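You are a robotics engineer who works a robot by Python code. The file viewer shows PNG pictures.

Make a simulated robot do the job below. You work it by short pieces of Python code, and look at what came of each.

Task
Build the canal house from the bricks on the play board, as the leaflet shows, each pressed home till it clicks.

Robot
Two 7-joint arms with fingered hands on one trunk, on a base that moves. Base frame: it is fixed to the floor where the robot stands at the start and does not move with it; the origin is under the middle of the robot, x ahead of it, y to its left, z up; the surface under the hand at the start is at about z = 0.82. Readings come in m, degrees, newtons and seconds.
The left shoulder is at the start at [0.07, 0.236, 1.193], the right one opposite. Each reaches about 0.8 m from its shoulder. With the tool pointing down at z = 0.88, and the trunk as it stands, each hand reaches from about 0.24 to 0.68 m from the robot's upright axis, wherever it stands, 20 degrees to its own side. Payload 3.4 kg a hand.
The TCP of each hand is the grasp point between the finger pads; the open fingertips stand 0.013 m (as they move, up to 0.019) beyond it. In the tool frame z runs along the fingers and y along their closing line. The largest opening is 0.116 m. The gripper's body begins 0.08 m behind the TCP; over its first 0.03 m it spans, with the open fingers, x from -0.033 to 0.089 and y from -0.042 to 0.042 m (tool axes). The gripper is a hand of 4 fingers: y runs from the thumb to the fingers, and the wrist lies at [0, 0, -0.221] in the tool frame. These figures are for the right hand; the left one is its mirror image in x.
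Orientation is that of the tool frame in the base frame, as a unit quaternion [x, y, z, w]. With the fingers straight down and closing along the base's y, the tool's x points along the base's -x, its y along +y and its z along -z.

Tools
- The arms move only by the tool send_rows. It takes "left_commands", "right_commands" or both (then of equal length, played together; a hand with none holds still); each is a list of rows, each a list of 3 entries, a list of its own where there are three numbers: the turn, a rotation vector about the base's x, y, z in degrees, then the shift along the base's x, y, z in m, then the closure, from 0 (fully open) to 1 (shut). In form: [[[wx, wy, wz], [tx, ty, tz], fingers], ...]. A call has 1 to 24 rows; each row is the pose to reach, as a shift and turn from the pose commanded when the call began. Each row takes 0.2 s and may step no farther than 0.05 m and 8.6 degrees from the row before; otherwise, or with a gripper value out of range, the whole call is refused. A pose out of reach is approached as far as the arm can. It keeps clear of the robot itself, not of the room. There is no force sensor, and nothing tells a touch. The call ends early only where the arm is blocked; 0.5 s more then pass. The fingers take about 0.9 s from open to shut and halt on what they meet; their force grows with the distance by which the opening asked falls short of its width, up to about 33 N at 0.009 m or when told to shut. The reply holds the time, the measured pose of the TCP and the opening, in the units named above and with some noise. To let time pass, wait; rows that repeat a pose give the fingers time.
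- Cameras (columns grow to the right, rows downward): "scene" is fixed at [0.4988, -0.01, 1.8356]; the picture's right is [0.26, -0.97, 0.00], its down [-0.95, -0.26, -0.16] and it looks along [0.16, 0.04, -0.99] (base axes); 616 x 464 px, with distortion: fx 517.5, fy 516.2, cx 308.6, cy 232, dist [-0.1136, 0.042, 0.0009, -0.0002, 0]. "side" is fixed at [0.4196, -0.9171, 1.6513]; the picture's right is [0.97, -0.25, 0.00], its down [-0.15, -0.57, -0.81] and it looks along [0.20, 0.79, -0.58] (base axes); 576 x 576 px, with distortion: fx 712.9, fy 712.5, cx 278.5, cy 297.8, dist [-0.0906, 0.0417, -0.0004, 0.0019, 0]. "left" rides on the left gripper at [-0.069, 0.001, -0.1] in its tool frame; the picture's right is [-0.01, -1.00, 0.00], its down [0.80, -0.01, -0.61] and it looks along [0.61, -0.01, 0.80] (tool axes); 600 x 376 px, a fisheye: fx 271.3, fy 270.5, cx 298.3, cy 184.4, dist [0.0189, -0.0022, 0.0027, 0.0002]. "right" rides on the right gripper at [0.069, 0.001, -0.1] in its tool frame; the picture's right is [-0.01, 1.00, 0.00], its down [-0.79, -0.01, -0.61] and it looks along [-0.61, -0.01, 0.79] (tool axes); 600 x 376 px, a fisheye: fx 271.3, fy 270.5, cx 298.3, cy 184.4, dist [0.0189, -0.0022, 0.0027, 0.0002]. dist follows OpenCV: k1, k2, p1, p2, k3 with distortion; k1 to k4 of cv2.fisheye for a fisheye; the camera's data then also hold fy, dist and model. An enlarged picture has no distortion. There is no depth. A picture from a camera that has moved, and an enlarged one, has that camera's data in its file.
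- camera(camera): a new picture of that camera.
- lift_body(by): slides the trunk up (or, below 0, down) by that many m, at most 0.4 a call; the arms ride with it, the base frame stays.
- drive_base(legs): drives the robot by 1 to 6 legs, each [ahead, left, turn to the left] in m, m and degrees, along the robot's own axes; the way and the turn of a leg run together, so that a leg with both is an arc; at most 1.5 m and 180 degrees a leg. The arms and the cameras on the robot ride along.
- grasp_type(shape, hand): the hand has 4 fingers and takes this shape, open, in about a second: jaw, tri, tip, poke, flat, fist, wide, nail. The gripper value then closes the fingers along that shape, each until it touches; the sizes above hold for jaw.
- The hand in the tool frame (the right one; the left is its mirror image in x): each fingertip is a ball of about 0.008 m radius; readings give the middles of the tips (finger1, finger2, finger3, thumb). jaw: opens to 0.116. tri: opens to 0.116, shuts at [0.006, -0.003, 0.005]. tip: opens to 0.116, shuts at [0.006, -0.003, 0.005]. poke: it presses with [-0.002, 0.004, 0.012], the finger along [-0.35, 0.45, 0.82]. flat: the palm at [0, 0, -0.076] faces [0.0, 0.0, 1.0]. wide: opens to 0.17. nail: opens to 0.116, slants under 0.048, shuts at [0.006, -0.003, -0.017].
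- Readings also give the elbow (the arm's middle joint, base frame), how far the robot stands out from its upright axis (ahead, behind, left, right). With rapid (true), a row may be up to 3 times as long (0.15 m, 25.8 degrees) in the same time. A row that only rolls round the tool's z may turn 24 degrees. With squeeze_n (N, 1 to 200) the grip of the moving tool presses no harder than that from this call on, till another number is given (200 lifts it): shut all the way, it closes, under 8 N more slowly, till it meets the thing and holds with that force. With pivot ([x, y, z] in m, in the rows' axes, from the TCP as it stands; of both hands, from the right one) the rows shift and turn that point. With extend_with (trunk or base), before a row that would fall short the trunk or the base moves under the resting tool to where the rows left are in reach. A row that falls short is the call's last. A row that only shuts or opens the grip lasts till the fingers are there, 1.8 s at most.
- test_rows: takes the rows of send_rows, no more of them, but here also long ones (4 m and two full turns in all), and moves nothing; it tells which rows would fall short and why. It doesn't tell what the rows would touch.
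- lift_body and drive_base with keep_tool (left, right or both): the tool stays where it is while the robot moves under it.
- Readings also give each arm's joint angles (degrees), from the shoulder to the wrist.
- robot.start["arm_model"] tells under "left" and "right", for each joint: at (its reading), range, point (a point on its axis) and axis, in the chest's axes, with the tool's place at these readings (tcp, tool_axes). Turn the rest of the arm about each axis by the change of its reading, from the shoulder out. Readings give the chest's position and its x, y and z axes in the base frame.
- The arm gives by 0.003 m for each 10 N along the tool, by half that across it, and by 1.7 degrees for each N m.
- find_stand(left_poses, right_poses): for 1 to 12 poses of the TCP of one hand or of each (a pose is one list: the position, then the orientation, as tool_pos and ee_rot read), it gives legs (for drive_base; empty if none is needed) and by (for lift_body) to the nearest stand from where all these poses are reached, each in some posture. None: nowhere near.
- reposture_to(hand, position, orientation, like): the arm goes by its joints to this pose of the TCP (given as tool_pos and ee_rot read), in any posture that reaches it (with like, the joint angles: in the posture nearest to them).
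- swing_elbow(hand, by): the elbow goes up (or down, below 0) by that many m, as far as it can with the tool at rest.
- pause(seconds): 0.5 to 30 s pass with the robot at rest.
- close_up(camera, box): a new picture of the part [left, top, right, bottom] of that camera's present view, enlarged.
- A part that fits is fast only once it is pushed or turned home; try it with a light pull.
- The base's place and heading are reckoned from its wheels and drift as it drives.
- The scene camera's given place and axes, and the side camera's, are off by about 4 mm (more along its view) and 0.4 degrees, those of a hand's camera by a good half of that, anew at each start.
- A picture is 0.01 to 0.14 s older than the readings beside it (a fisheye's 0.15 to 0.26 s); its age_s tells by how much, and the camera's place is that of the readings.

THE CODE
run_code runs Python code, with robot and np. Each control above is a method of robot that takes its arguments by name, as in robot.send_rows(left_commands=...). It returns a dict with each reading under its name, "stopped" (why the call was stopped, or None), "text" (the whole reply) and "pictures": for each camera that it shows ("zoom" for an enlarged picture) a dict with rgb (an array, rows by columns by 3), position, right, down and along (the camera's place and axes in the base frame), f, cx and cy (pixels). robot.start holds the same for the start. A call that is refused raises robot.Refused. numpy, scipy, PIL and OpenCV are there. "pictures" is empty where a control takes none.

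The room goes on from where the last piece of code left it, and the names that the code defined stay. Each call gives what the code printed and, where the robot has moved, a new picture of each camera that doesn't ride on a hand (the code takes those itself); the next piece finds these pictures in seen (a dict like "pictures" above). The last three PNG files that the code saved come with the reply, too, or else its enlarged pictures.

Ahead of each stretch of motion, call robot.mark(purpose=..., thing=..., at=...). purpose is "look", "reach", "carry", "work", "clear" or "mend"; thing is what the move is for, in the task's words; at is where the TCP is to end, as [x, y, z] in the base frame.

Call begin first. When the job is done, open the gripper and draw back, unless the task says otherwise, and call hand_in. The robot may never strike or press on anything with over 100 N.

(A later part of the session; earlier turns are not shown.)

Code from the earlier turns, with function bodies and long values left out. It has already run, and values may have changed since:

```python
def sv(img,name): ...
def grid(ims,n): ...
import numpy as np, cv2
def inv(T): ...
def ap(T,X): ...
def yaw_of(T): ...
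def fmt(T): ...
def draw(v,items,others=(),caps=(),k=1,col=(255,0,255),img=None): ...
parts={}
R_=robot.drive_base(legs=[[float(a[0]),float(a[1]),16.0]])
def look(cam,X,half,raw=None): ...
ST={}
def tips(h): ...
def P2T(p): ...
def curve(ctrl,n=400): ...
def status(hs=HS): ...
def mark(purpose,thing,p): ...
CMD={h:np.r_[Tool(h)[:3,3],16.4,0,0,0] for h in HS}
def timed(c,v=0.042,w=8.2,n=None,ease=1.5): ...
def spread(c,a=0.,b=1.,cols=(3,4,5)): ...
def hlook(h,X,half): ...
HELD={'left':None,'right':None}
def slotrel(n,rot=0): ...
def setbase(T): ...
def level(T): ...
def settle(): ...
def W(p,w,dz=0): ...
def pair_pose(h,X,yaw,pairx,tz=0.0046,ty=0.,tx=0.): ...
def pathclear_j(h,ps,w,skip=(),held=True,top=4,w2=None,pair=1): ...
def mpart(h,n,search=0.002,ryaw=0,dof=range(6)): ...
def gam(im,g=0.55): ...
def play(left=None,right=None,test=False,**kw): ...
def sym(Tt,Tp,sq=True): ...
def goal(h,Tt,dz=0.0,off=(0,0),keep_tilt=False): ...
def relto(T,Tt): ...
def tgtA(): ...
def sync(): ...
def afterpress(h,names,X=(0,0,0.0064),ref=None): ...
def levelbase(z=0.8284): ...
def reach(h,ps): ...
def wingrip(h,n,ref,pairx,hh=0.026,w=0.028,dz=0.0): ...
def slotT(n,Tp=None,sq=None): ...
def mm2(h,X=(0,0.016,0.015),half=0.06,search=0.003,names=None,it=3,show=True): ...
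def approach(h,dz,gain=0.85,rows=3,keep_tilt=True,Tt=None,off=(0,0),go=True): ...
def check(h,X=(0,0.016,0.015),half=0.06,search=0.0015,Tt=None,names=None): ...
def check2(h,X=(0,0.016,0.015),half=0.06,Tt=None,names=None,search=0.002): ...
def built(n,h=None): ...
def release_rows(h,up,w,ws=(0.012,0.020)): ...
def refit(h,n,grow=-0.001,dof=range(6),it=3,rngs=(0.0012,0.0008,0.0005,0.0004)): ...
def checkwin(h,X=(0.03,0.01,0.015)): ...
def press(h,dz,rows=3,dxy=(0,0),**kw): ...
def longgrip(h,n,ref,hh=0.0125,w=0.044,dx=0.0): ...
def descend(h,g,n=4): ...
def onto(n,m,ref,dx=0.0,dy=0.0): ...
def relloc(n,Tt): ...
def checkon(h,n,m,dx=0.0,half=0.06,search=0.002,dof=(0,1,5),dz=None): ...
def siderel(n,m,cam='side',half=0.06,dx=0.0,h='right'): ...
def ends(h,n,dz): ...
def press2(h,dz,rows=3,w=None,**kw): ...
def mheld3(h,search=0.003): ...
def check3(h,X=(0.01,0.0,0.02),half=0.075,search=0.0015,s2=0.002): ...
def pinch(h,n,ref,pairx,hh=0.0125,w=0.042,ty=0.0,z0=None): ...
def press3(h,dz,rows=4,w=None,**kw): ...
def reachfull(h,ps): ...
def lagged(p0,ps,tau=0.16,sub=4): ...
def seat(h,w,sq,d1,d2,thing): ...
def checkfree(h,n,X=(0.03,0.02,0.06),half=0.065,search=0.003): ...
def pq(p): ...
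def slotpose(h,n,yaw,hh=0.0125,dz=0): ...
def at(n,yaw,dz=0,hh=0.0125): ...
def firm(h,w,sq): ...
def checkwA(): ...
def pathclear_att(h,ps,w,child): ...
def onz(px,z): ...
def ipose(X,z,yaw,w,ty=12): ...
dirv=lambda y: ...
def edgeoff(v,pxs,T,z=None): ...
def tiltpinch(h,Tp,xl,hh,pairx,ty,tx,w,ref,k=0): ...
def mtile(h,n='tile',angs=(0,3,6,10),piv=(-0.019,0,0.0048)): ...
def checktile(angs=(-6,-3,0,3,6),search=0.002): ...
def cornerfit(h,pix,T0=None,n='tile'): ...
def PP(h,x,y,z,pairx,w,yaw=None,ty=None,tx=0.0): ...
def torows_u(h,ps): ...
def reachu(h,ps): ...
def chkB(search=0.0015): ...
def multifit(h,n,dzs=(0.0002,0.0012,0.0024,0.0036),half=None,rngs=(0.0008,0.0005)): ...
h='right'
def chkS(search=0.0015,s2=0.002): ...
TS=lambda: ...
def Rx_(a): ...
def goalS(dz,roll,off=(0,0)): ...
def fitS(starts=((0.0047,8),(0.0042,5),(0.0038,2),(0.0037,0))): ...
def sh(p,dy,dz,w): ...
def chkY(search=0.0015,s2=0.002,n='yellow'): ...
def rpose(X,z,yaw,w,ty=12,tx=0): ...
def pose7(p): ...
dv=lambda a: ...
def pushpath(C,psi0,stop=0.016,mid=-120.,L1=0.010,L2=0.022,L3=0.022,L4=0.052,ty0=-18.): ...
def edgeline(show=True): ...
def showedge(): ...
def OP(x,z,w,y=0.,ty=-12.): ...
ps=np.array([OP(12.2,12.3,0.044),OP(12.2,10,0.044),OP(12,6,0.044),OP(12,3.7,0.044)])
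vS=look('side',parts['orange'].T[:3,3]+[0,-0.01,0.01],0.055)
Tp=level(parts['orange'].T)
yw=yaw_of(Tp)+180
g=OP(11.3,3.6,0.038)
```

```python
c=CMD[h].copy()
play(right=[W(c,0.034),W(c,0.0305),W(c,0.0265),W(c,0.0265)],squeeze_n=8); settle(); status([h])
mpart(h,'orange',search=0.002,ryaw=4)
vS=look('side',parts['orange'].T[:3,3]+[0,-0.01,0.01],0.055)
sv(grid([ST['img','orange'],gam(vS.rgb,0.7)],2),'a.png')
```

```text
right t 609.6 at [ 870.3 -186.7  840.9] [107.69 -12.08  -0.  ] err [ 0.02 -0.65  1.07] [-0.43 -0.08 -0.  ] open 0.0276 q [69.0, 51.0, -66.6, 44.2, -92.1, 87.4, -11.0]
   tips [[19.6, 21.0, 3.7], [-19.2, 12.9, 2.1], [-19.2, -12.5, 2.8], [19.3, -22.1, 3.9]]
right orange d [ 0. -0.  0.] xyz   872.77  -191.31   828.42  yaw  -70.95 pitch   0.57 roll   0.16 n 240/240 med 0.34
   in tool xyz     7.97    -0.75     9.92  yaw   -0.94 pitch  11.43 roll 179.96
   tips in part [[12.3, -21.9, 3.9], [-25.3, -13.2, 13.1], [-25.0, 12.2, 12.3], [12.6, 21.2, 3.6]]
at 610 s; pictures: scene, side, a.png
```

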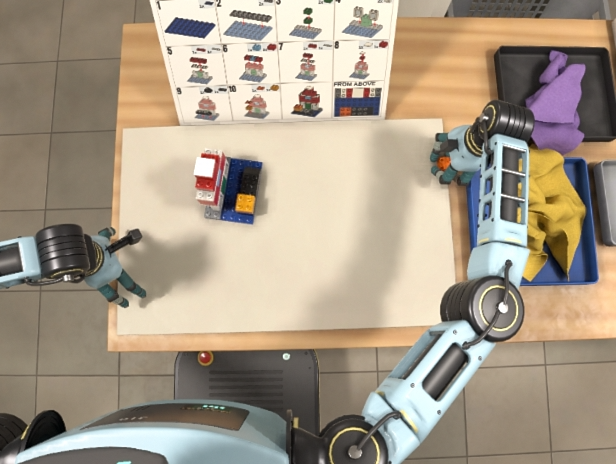

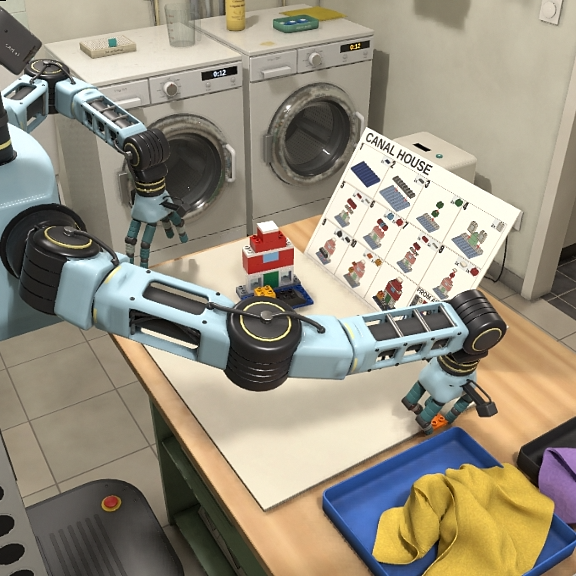

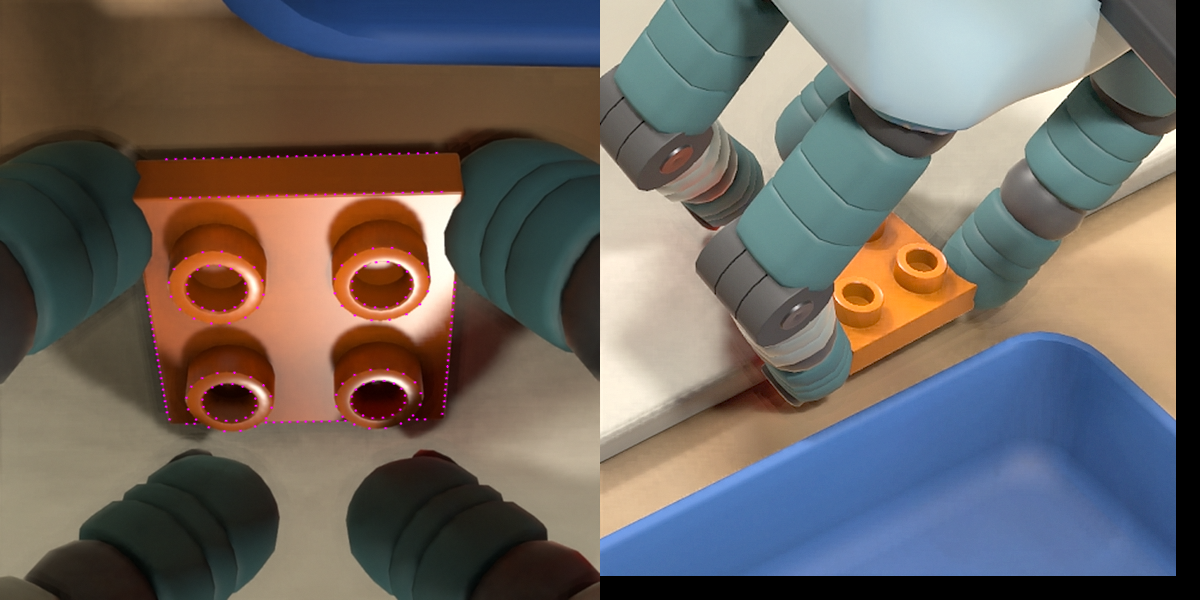

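```python
HELD[h]=('orange',inv(P2T(CMD[h]))@parts['orange'].T)
R0=CMD[h].copy(); levelbase()
Tt=sym(parts['base'].T@slotrel('orange',0),parts['orange'].T,True); print(fmt(Tt))
g=goal(h,Tt,0.015,off=(0,-0.001),keep_tilt=True); print(np.round(g,4))
r1=W(R0,0.0265,0.06); r2=g.copy(); r2[:3]+=[0.012,-0.07,0.03]
ps=timed(spread(curve([R0,r1,r2,g]),0.1,0.85),v=0.042,w=8,ease=2.2); print(len(ps)); print(np.round(ps[:3,:3]-R0[:3],4))
pc=pathclear_j(h,lagged(R0,ps)[5:],0.028,w2=0.012,top=5); print(pc)
t=play(right=ps,test=True); print(t[:60])
g2=g.copy(); g2[4]=-25; g2[2]-=0.012; print(reachu(h,np.vstack([ps[::2],g,g2])))
assert t.startswith('every') and min(pc.values())>5
mark('carry','orange plate',goal(h,Tt,0.004,keep_tilt=True))
play(right=ps,squeeze_n=8); settle(); status([h])
def chkO(search=0.0015,s2=0.002):
    n='orange'; mheld3(h,s2); sync(); mm2(h,X=(-0.022,-0.012,0.045),half=0.06,search=search); print('rel',fmt(relto(parts[n].T,slotT(n))))
    v=look('side',ap(parts['base'].T,[-0.03,-0.03,0.05]),0.05)
    return grid([ST['img',n],ST['img','model'],gam(v.rgb,0.6)],3)
sv(chkO(0.004,0.003),'a.png')
```

```text
xyz   681.81   166.23   873.20  yaw  -82.26 pitch   0.00 roll   0.00
[  0.6805   0.1708   0.8996  96.7833 -12.       0.       0.7716]
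13
[[-0.0006  0.0009  0.0094]
 [-0.0084  0.0135  0.0326]
 [-0.0267  0.0432  0.0523]]
{'yellow': 8.7, 'red6': 16.5, 'redB': 17.3, 'lblue': 17.9, 'whiteB': 19.7}
every row is in reach
right fingertips at the last pose, as 
every row is in reach
right t 614.2 at [680.7 170.6 902. ] [ 96.46 -12.13   0.23] err [ 0.21 -0.29  2.47] [-0.33 -0.13  0.23] open 0.0269 q [69.2, 34.2, -70.6, 102.1, -101.9, 88.9, 73.7]
   tips [[19.1, 21.8, 4.6], [-18.8, 18.1, 4.4], [-19.2, -17.5, 3.8], [19.3, -22.1, 3.9]]
right orange d [-0.   -0.    0.01] xyz   681.33   164.93   886.91  yaw  -83.17 pitch  -2.47 roll   0.94 n 239/239 med 0.27
   in tool xyz     8.47    -0.10    11.13  yaw   -0.05 pitch  14.47 roll -179.07 moved [-0.   -0.01  0.02]
right model d [0. 0. 0.] xyz   710.33   202.87   826.50  yaw    7.84 pitch  -0.17 roll  -0.17 n 1307/1354 med 0.41
rel xyz    -1.72    -1.81    15.61  yaw   -0.96 pitch  -0.77 roll  -2.30
at 614 s; pictures: scene, side, a.png
```

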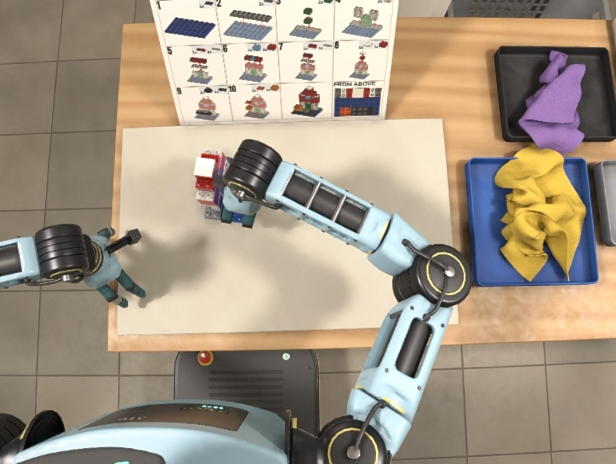

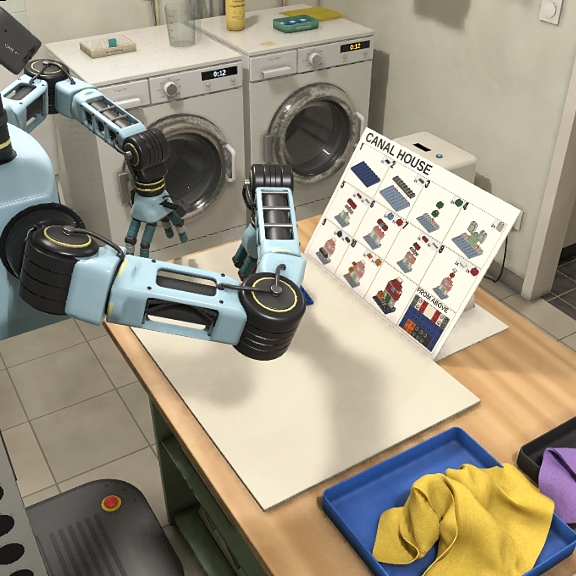

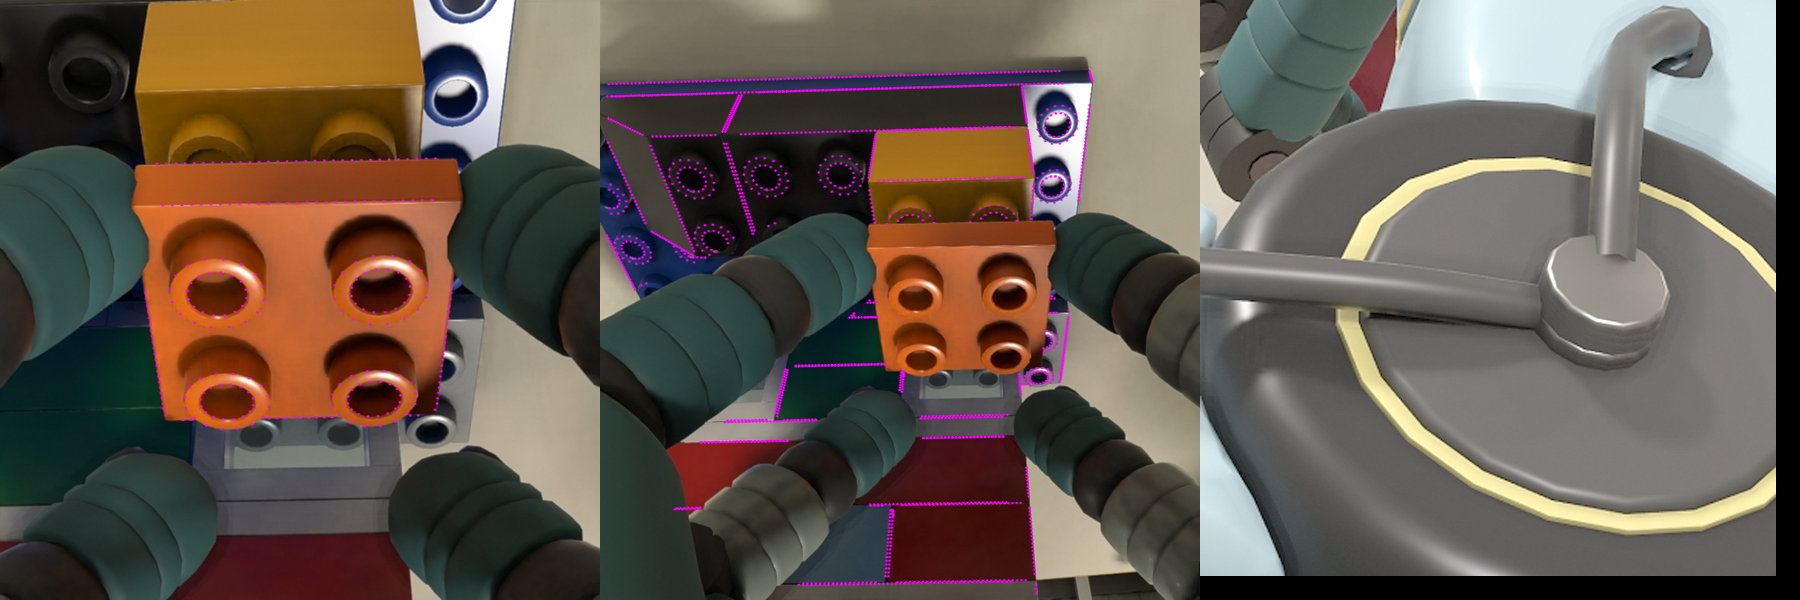

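```python
g0=goal(h,slotT('orange'),0.0064,keep_tilt=False); print(np.round(g0-CMD[h],4))
approach(h,0.0066,gain=0.88,keep_tilt=(g0[4]-1.2,g0[5]*0.7))
sv(chkO(),'a.png')
```

```text
[ 1.6000e-03  1.5000e-03 -9.0000e-03  8.0280e-01 -2.2938e+00  7.9830e-01
  0.0000e+00]
right t 616.0 at [682.6 170.3 892.2] [ 97.02 -15.26   0.4 ] err [ 0.68 -1.6   1.3 ] [-0.57  0.23 -0.15] open 0.0273 q [67.0, 36.0, -69.8, 102.3, -101.7, 85.3, 70.9]
   tips [[19.1, 21.8, 4.6], [-18.8, 18.1, 4.4], [-19.2, -17.5, 3.8], [19.3, -22.1, 3.9]]
right orange d [-0.  0. -0.] xyz   682.85   166.74   878.03  yaw  -82.15 pitch   0.94 roll  -0.04 n 238/238 med 0.25
   in tool xyz     8.48    -0.30    10.99  yaw   -0.13 pitch  14.56 roll -179.54 moved [ 0.01  0.01 -0.02]
right model d [ 0.01 -0.01  0.02] xyz   708.64   203.74   826.65  yaw    8.04 pitch   0.18 roll   0.08 n 1244/1284 med 0.40
rel xyz     1.13    -0.96     6.53  yaw   -0.19 pitch  -0.14 roll   0.86
at 616 s; pictures: scene, side, a.png
```

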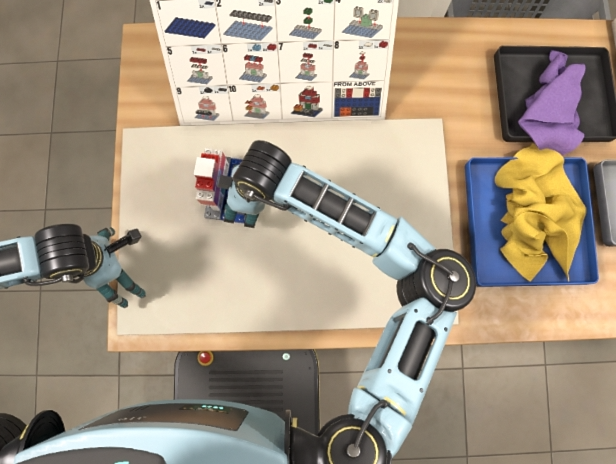

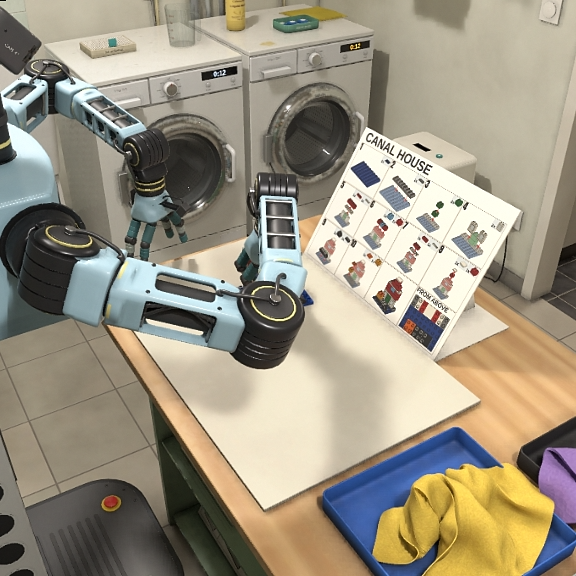

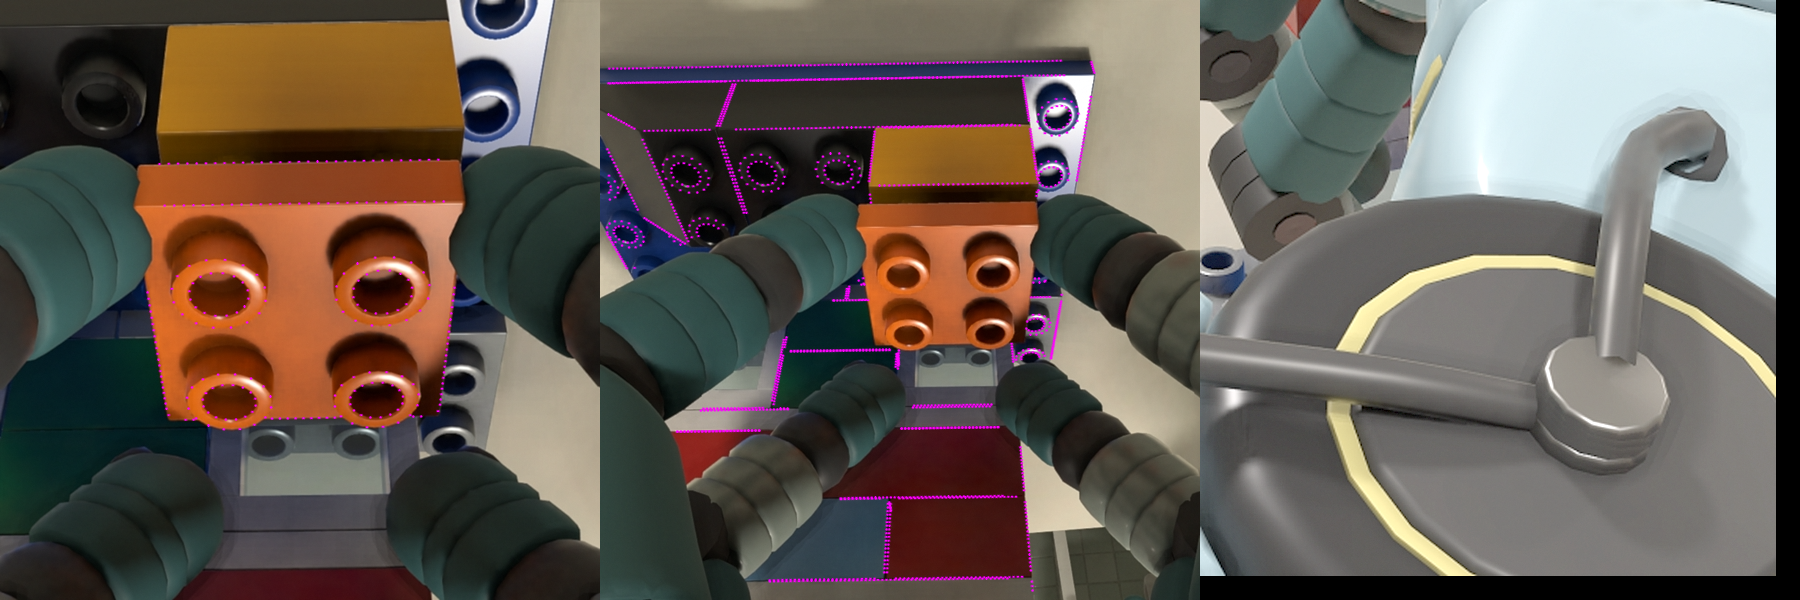

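```python
approach(h,0.0032,gain=0.7,keep_tilt=(CMD[h][4]+0.6,CMD[h][5]))
sv(chkO(),'a.png')
```

```text
right t 617.8 at [680.  172.5 888.4] [ 97.66 -14.73   0.38] err [-1.01 -0.11  0.92] [-0.08  0.16 -0.18] open 0.0274 q [66.9, 35.4, -70.4, 102.0, -102.2, 85.3, 70.8]
   tips [[19.2, 21.1, 3.6], [-18.9, 17.1, 2.7], [-18.9, -16.9, 3.0], [19.3, -22.1, 3.9]]
right orange d [-0. -0.  0.] xyz   682.29   166.71   876.08  yaw  -82.40 pitch   1.24 roll  -0.58 n 238/238 med 0.23
   in tool xyz     8.70    -0.53     9.51  yaw    0.28 pitch  13.65 roll -179.97 moved [ 0.02 -0.   -0.05]
right model d [0.   0.01 0.  ] xyz   709.68   202.76   827.61  yaw    7.69 pitch   0.25 roll  -0.03 n 1213/1259 med 0.42
rel xyz    -0.18    -0.09     3.50  yaw   -0.08 pitch   0.33 roll   1.27
at 618 s; pictures: scene, side, a.png
```

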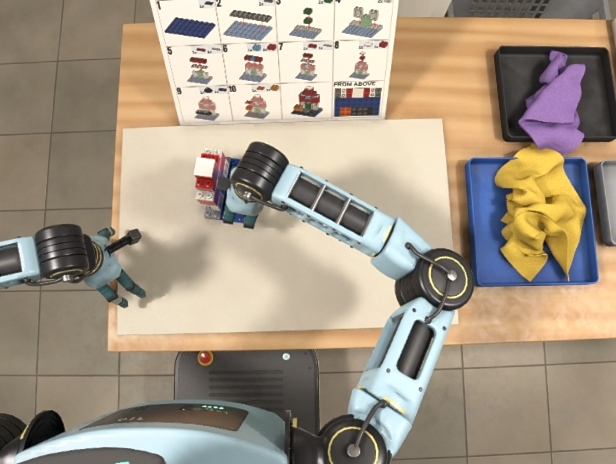

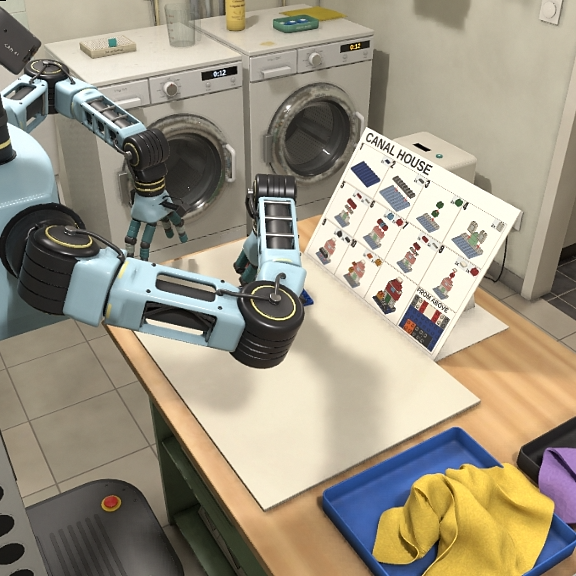

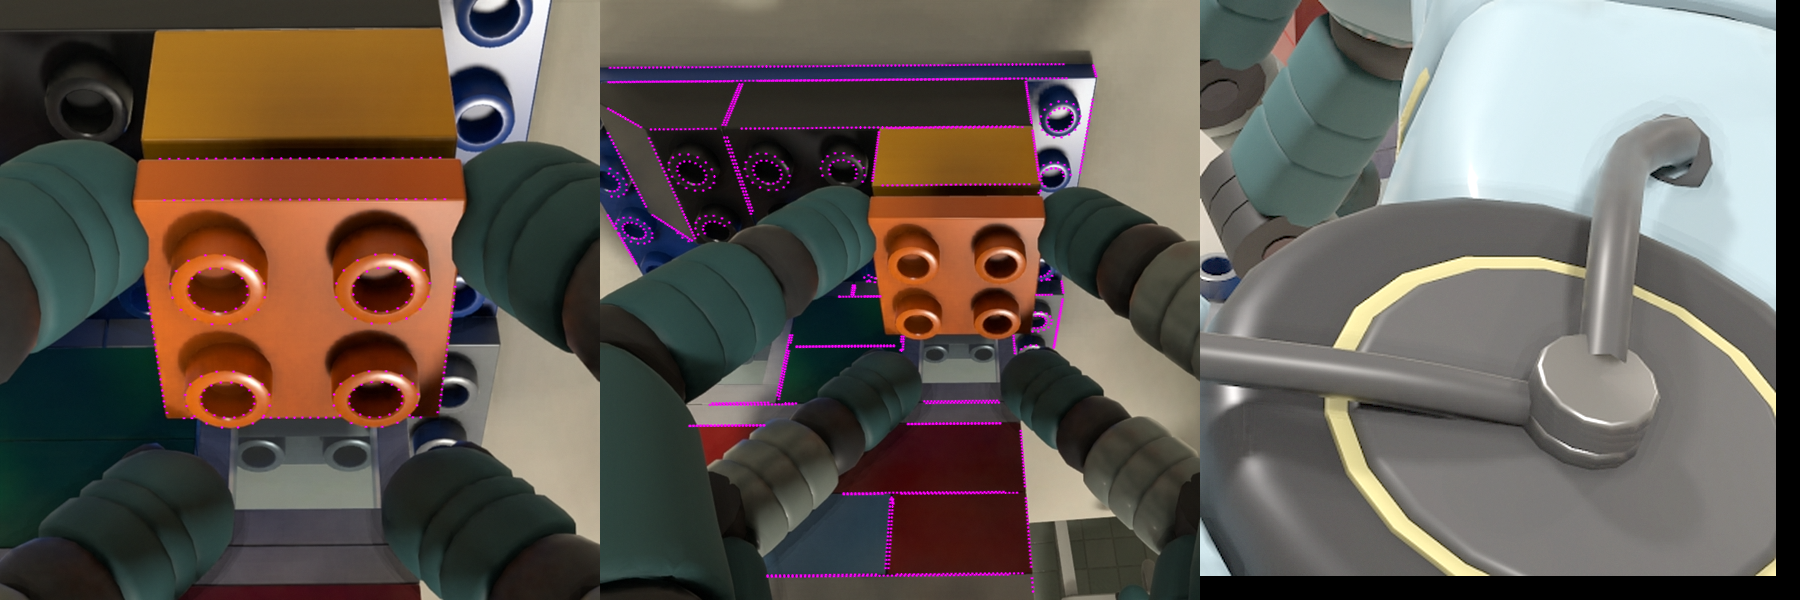

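```python
c=CMD[h].copy(); HELD[h]=None
hv=PP(h,-32,-32,72.5,-0.019,0.004,yaw=float(yaw_of(parts['base'].T)+90),ty=0.); print(np.round(hv-c,4))
o=W(c,0.040,0.001); m=W(hv,0.040,0.001); m[:2]=(c[:2]+hv[:2])/2; m[4]=c[4]/2
cc=curve([o,m,W(hv,0.036,0.001)])
ps=np.vstack([[W(c,0.031,0.0005),o,W(o,0.040,0.003)],timed(cc,v=0.012,w=5,n=4)[1:],[W(hv,0.016,0.0005),hv]])
for p in ps: print(np.round(p[:3]*1000,1),np.round(p[4],1),pathclear_j(h,p,(1-p[6])*0.116,top=3))
mark('work','orange plate',PP(h,-32,-32,63,-0.019,0.004,yaw=hv[3],ty=0.))
play(right=ps,squeeze_n=5); settle(); status([h])
mm2(h,X=(-0.022,-0.012,0.045),half=0.06,search=0.003)
v,res,oth,caps=multifit(h,'orange',dzs=(0.0025,0.0036))
parts['orange'].T=res[1][0]
print((ap(inv(parts['base'].T)@P2T(CMD[h]),tips(h))*1000).round(1).tolist())
sv(grid([draw(v,[(parts['orange'],res[1][0])],oth,caps),ST['img','model']],2),'a.png')
```

```text
[ 4.00000e-03 -2.45000e-02  1.76000e-02 -4.71000e-02  1.48938e+01
 -5.58800e-01  1.94000e-01]
[681.1 172.6 888. ] -14.9 {'orange': -0.7, 'yellow': 1.2, 'black': 12.6}
[681.1 172.6 888.5] -14.9 {'orange': 3.8, 'yellow': 5.3, 'black': 13.0}
[681.1 172.6 891.5] -14.9 {'orange': 3.8, 'yellow': 6.9, 'red6': 14.7}
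[683.  160.9 901.2] -7.8 {'orange': 10.5, 'yellow': 17.7, 'red6': 26.7}
[684.5 151.5 905.7] -2.1 {'orange': 12.1, 'yellow': 20.4, 'tile': 35.7}
[685.1 148.  906.1] 0.0 {'orange': 12.3, 'yellow': 20.4, 'tile': 34.5}
[685.1 148.  905.6] 0.0 {'orange': 6.9, 'yellow': 16.6, 'tile': 34.1}
[685.1 148.  905.1] 0.0 {'orange': 5.4, 'yellow': 15.5, 'tile': 33.7}
right t 622.0 at [685.8 148.4 904.9] [ 9.722e+01 -2.000e-02 -3.000e-02] err [ 0.67  0.38 -0.15] [-0.47 -0.02 -0.03] open 0.0032 q [73.9, 30.3, -74.5, 98.5, -102.9, 99.0, 74.5]
   tips [[19.4, 9.4, 4.1], [-19.1, 10.3, 3.8], [-19.7, -9.5, 4.9], [19.0, -10.4, 5.1]]
right model d [-0.01 -0.01  0.01] xyz   708.95   202.52   828.03  yaw    8.20 pitch   0.01 roll  -0.21 n 703/714 med 0.39
0.0025 xyz     0.00     0.14     3.34  yaw   -0.57 pitch  -0.42 roll   1.49 {'n': 121, 'nvis': 121, 'med': 0.3487364348962004}
0.0036 xyz     0.00     0.13     3.36  yaw   -0.60 pitch  -0.48 roll   1.51 {'n': 121, 'nvis': 121, 'med': 0.3738809801374357}
[[-41.0, -70.1, 72.7], [-41.5, -31.6, 73.1], [-21.7, -31.2, 72.0], [-21.2, -69.9, 71.7]]
at 622 s; pictures: scene, side, a.png
```

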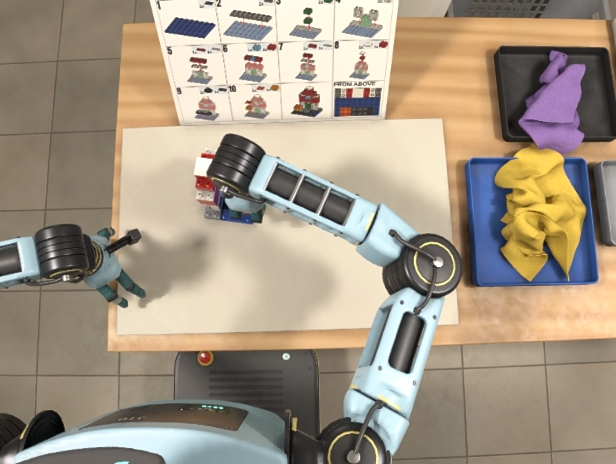

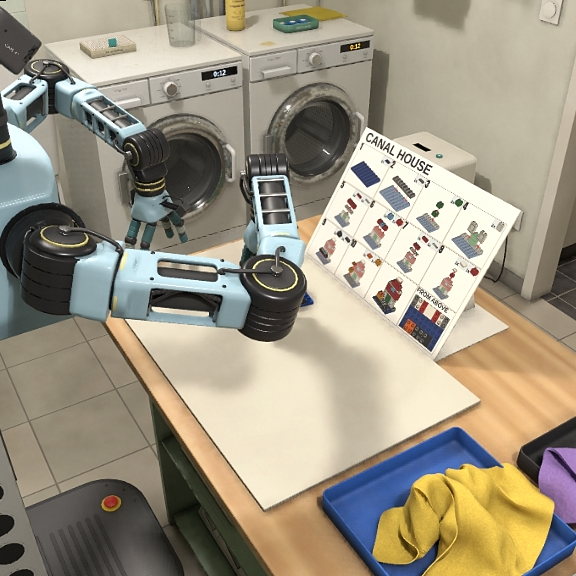

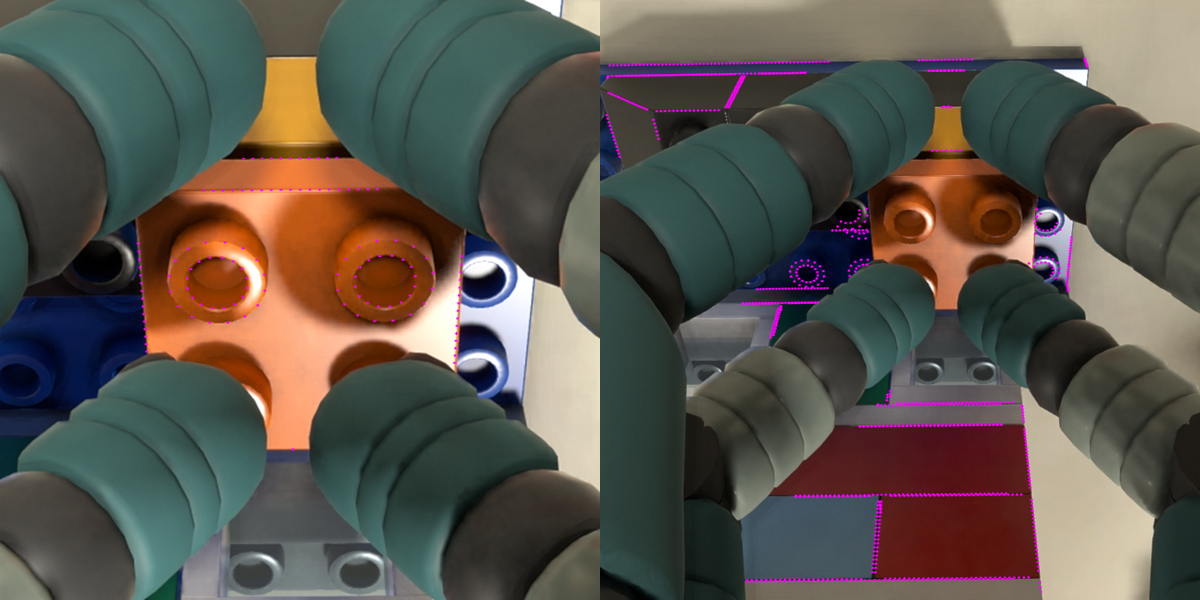

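```python
p2=PP(h,-32,-31.7,54.5,-0.019,0.004)
play(right=timed(np.array([CMD[h],p2]),n=6),squeeze_n=2); settle(); status([h])
T=parts['base'].T.copy(); T[2,3]=0.8284-(R_[h+'_tool_pos'][2]-CMD[h][2]); setbase(T)
mm2(h,X=(-0.022,-0.012,0.045),half=0.06,search=0.003)
v,res,oth,caps=multifit(h,'orange',dzs=(0.0002,0.0015,0.003))
print((ap(inv(parts['base'].T)@P2T(CMD[h]),tips(h))*1000).round(1).tolist())
v2=hlook(h,ap(parts['base'].T,[-0.032,-0.048,0.045]),0.014)
sv(grid([draw(v,[(parts['orange'],res[0][0])],oth,caps),ST['img','model'],gam(v2.rgb,0.7)],3),'a.png')
```

```text
right t 624.2 at [684.  148.6 894.8] [97.18 -0.77  0.12] err [-0.34  0.61  7.39] [-0.51 -0.77  0.12] open 0.003 q [72.7, 30.6, -74.8, 98.3, -103.6, 97.4, 74.0]
   tips [[19.4, 9.4, 4.1], [-18.7, 8.5, 4.5], [-19.2, -11.9, 5.0], [19.0, -10.4, 5.1]]
right model d [0.01 0.   0.  ] xyz   710.89   201.90   819.16  yaw    8.16 pitch  -0.16 roll  -0.91 n 691/709 med 0.42
0.0002 xyz    -0.03    -0.32     1.02  yaw   -0.04 pitch  -2.45 roll  -0.21 {'n': 121, 'nvis': 125, 'med': 0.3915941873866159}
0.0015 xyz    -0.03    -0.31     1.01  yaw   -0.03 pitch  -2.41 roll  -0.20 {'n': 122, 'nvis': 126, 'med': 0.3800361360406941}
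0.003 xyz    -0.05     1.44     1.39  yaw    0.04 pitch  -2.47 roll   0.84 {'n': 64, 'nvis': 115, 'med': 0.6454604054416604}
[[-43.3, -70.0, 63.2], [-42.1, -31.9, 63.4], [-21.7, -31.5, 62.9], [-23.5, -69.7, 62.2]]
at 624 s; pictures: scene, side, a.png
```

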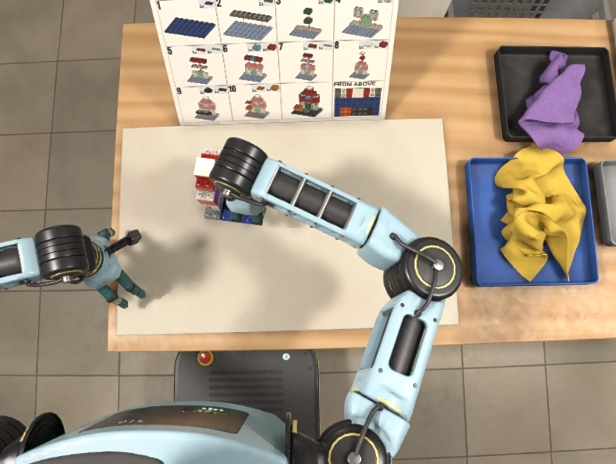

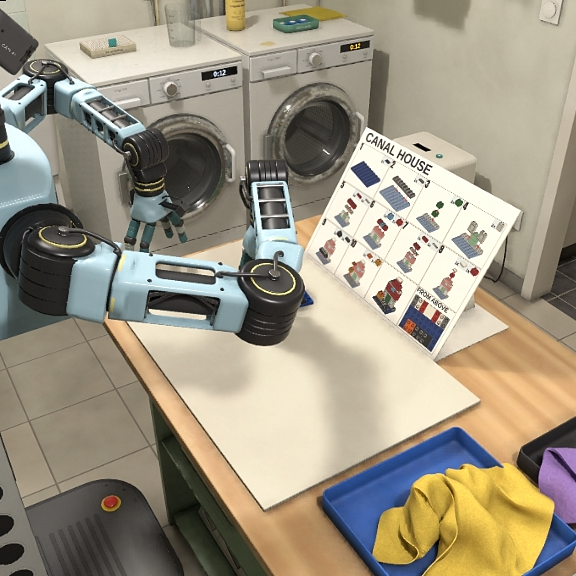

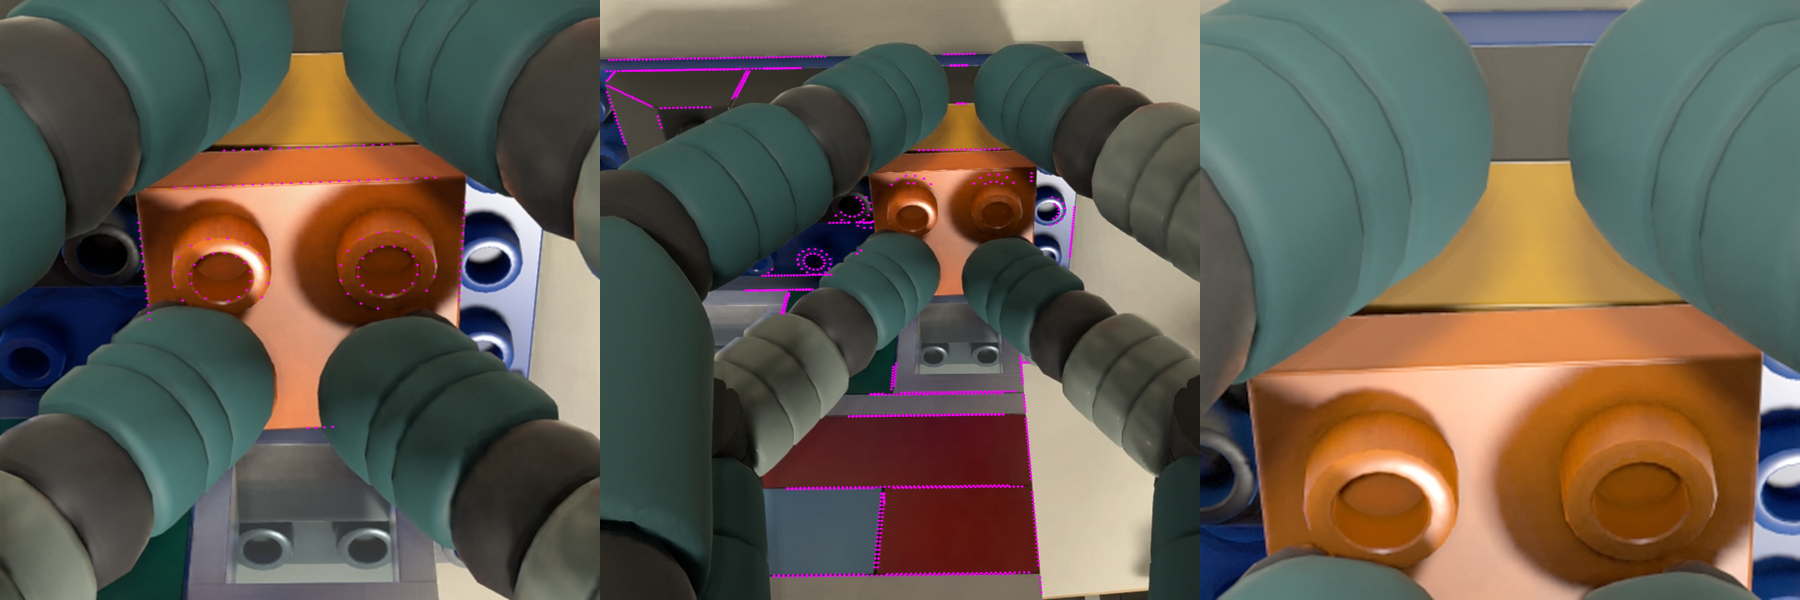

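```python
press(h,0.004,rows=3,dxy=(0.0012,0),squeeze_n=2)
mm2(h,X=(-0.022,-0.012,0.045),half=0.06,search=0.003)
v,res,oth,caps=multifit(h,'orange',dzs=(0.0002,0.0012))
print((ap(inv(parts['base'].T)@P2T(CMD[h]),tips(h))*1000).round(1).tolist())
v2=hlook(h,ap(parts['base'].T,[-0.032,-0.048,0.045]),0.014)
sv(grid([draw(v,[(parts['orange'],res[0][0])],oth,caps),ST['img','model'],gam(v2.rgb,0.7)],3),'a.png')
```

```text
right t 625.9 at [684.5 148.2 896.3] [97.11 -1.21  0.22] err [-1.    0.08 12.83] [-0.59 -1.21  0.22] open 0.003 q [72.6, 30.7, -74.6, 98.0, -103.5, 97.0, 73.6]
   tips [[19.4, 9.4, 4.1], [-18.5, 9.2, 4.2], [-19.0, -11.5, 4.9], [19.0, -10.4, 5.1]]
right model d [-0.  0.  0.] xyz   710.81   201.41   814.86  yaw    8.33 pitch  -0.14 roll  -1.37 n 709/736 med 0.41
0.0002 xyz    -0.13    -0.22     0.54  yaw   -0.07 pitch  -0.91 roll  -0.23 {'n': 127, 'nvis': 129, 'med': 0.35603173610302635}
0.0012 xyz    -0.13    -0.22     0.55  yaw   -0.05 pitch  -0.88 roll  -0.22 {'n': 127, 'nvis': 129, 'med': 0.3613933941957739}
[[-42.2, -69.9, 62.9], [-41.6, -32.0, 63.7], [-20.9, -31.7, 63.0], [-22.4, -69.7, 61.9]]
at 626 s; pictures: scene, side, a.png
```

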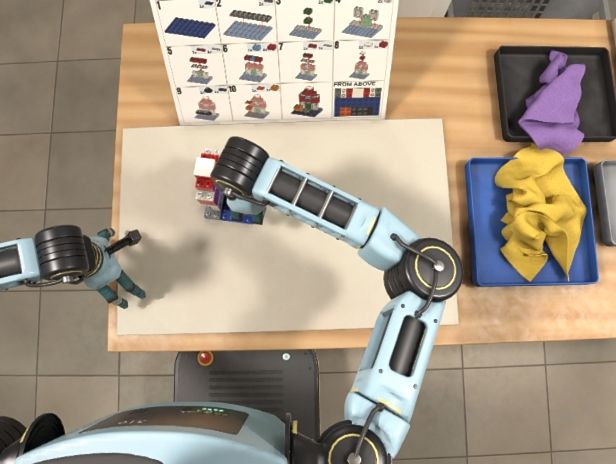

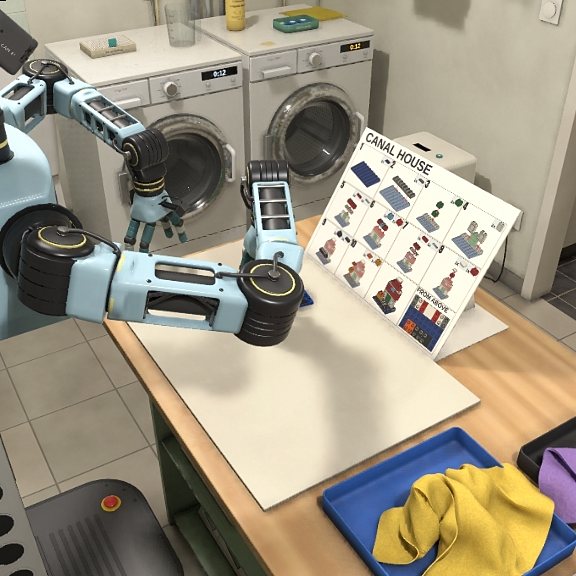

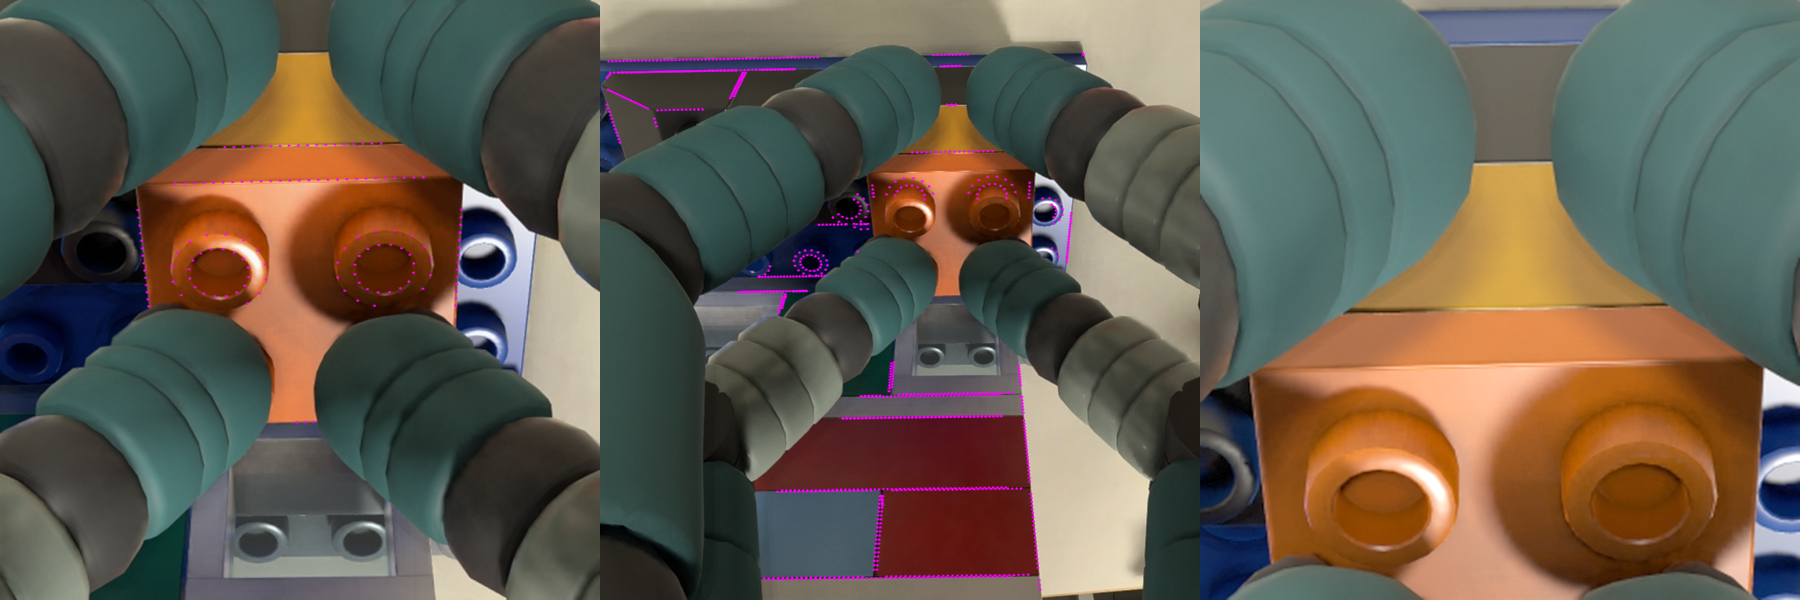

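```python
c=CMD[h].copy(); Pm=ap(P2T(c),[-0.019,0,0.0048])
ps=[W(pair_pose(h,Pm,float(c[3]),-0.019,tz=0.0048,ty=float(c[4]),tx=t),0.004) for t in(1.2,2.4,3.6)]
print((ap(inv(parts['base'].T)@P2T(ps[-1]),tips(h))*1000).round(1).tolist(),pathclear_j(h,ps[-1],0.004,top=4,skip=['orange']))
play(right=ps,squeeze_n=2); settle(); status([h])
mm2(h,X=(-0.022,-0.012,0.045),half=0.06,search=0.003)
v,res,oth,caps=multifit(h,'orange',dzs=(0.0002,0.0012))
print((ap(inv(parts['base'].T)@P2T(CMD[h]),tips(h))*1000).round(1).tolist())
v2=hlook(h,ap(parts['base'].T,[-0.032,-0.048,0.045]),0.014)
sv(grid([draw(v,[(parts['orange'],res[0][0])],oth,caps),ST['img','model'],gam(v2.rgb,0.7)],3),'a.png')
```

```text
[[-42.1, -69.9, 63.5], [-41.5, -32.0, 64.3], [-20.9, -31.7, 62.3], [-22.4, -69.7, 61.2]] {'yellow': 5.6, 'black': 24.6, 'tile': 27.2, 'redC': 30.9}
right t 627.5 at [686.7 146.6 895.9] [97.13 -1.38  3.41] err [ 0.92 -1.56 12.48] [-0.57 -1.38 -0.19] open 0.0027 q [72.6, 29.7, -73.9, 94.6, -100.8, 98.0, 71.3]
   tips [[19.4, 9.4, 4.1], [-18.3, 9.8, 4.6], [-19.1, -10.4, 5.0], [19.0, -10.4, 5.1]]
right model d [0.01 0.   0.01] xyz   708.87   200.84   814.21  yaw    8.24 pitch   0.09 roll  -1.66 n 694/736 med 0.42
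0.0002 xyz    -0.18    -0.52     0.70  yaw    0.12 pitch  -0.32 roll  -0.43 {'n': 127, 'nvis': 127, 'med': 0.3495864718236512}
0.0012 xyz    -0.18    -0.52     0.71  yaw    0.12 pitch  -0.34 roll  -0.41 {'n': 127, 'nvis': 127, 'med': 0.3581199742962935}
[[-40.3, -70.0, 63.7], [-40.4, -32.3, 64.3], [-20.2, -31.7, 62.7], [-20.6, -69.7, 61.4]]
at 627 s; pictures: scene, side, a.png
```

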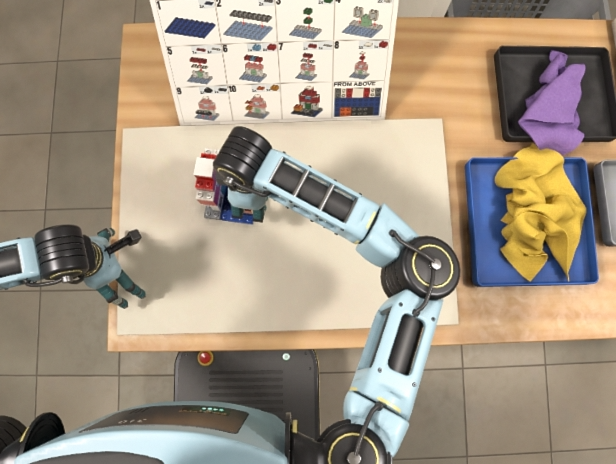

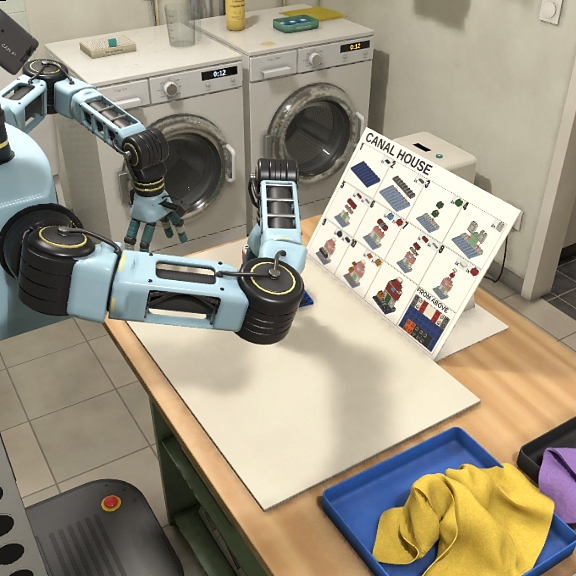

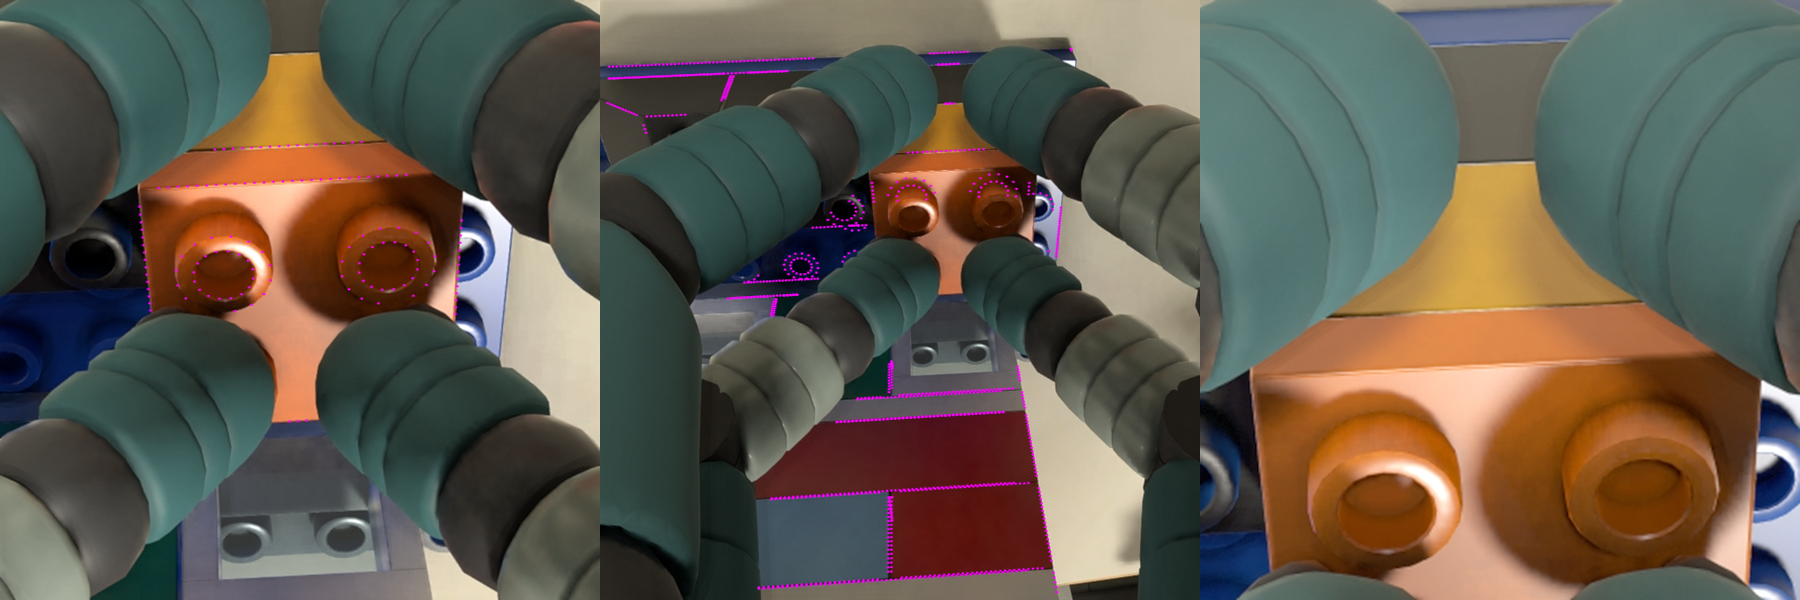

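```python
def seam():
    v=hlook(h,ap(parts['base'].T,[-0.032,-0.048,0.0448]),0.012); L=v.rgb.astype(float).sum(2); out=[]
    for col in(200,250,300,350,400):
        prof=L[270:345,col-4:col+5].mean(1); k=prof.argmin(); ref=min(prof[max(0,k-9)],prof[min(len(prof)-1,k+9)])
        out.append(round(float(np.clip(1-prof[max(0,k-8):k+9]/ref,0,1).sum()),2))
    return out,v.rgb
s0,i0=seam()
press(h,0.003,rows=2,dxy=(0.0003,-0.0005),squeeze_n=2)
mm2(h,X=(-0.022,-0.012,0.045),half=0.06,search=0.003)
v,res,oth,caps=multifit(h,'orange',dzs=(0.0002,))
s1,i1=seam(); print(s0,s1)
sv(grid([gam(i0,0.7),gam(i1,0.7)],2),'a.png')
```

```text
right t 628.5 at [687.3 148.  896.4] [97.23 -1.65  3.54] err [ 1.15  0.29 15.93] [-0.46 -1.65 -0.06] open 0.0031 q [72.5, 29.7, -73.8, 94.2, -100.8, 97.8, 71.0]
   tips [[19.4, 9.4, 4.1], [-18.3, 9.8, 4.6], [-18.9, -9.4, 3.8], [19.0, -10.4, 5.1]]
right model d [ 0.    0.01 -0.01] xyz   708.83   200.21   811.35  yaw    8.24 pitch   0.12 roll  -1.76 n 722/766 med 0.43
0.0002 xyz    -0.16    -0.59     0.79  yaw    0.19 pitch  -0.36 roll  -0.51 {'n': 123, 'nvis': 128, 'med': 0.4193236097920469}
[1.49, 0.16, 0.19, 0.59, 1.49] [0.61, 0.09, 0.17, 1.31, 1.65]
at 629 s; pictures: scene, side, a.png
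```

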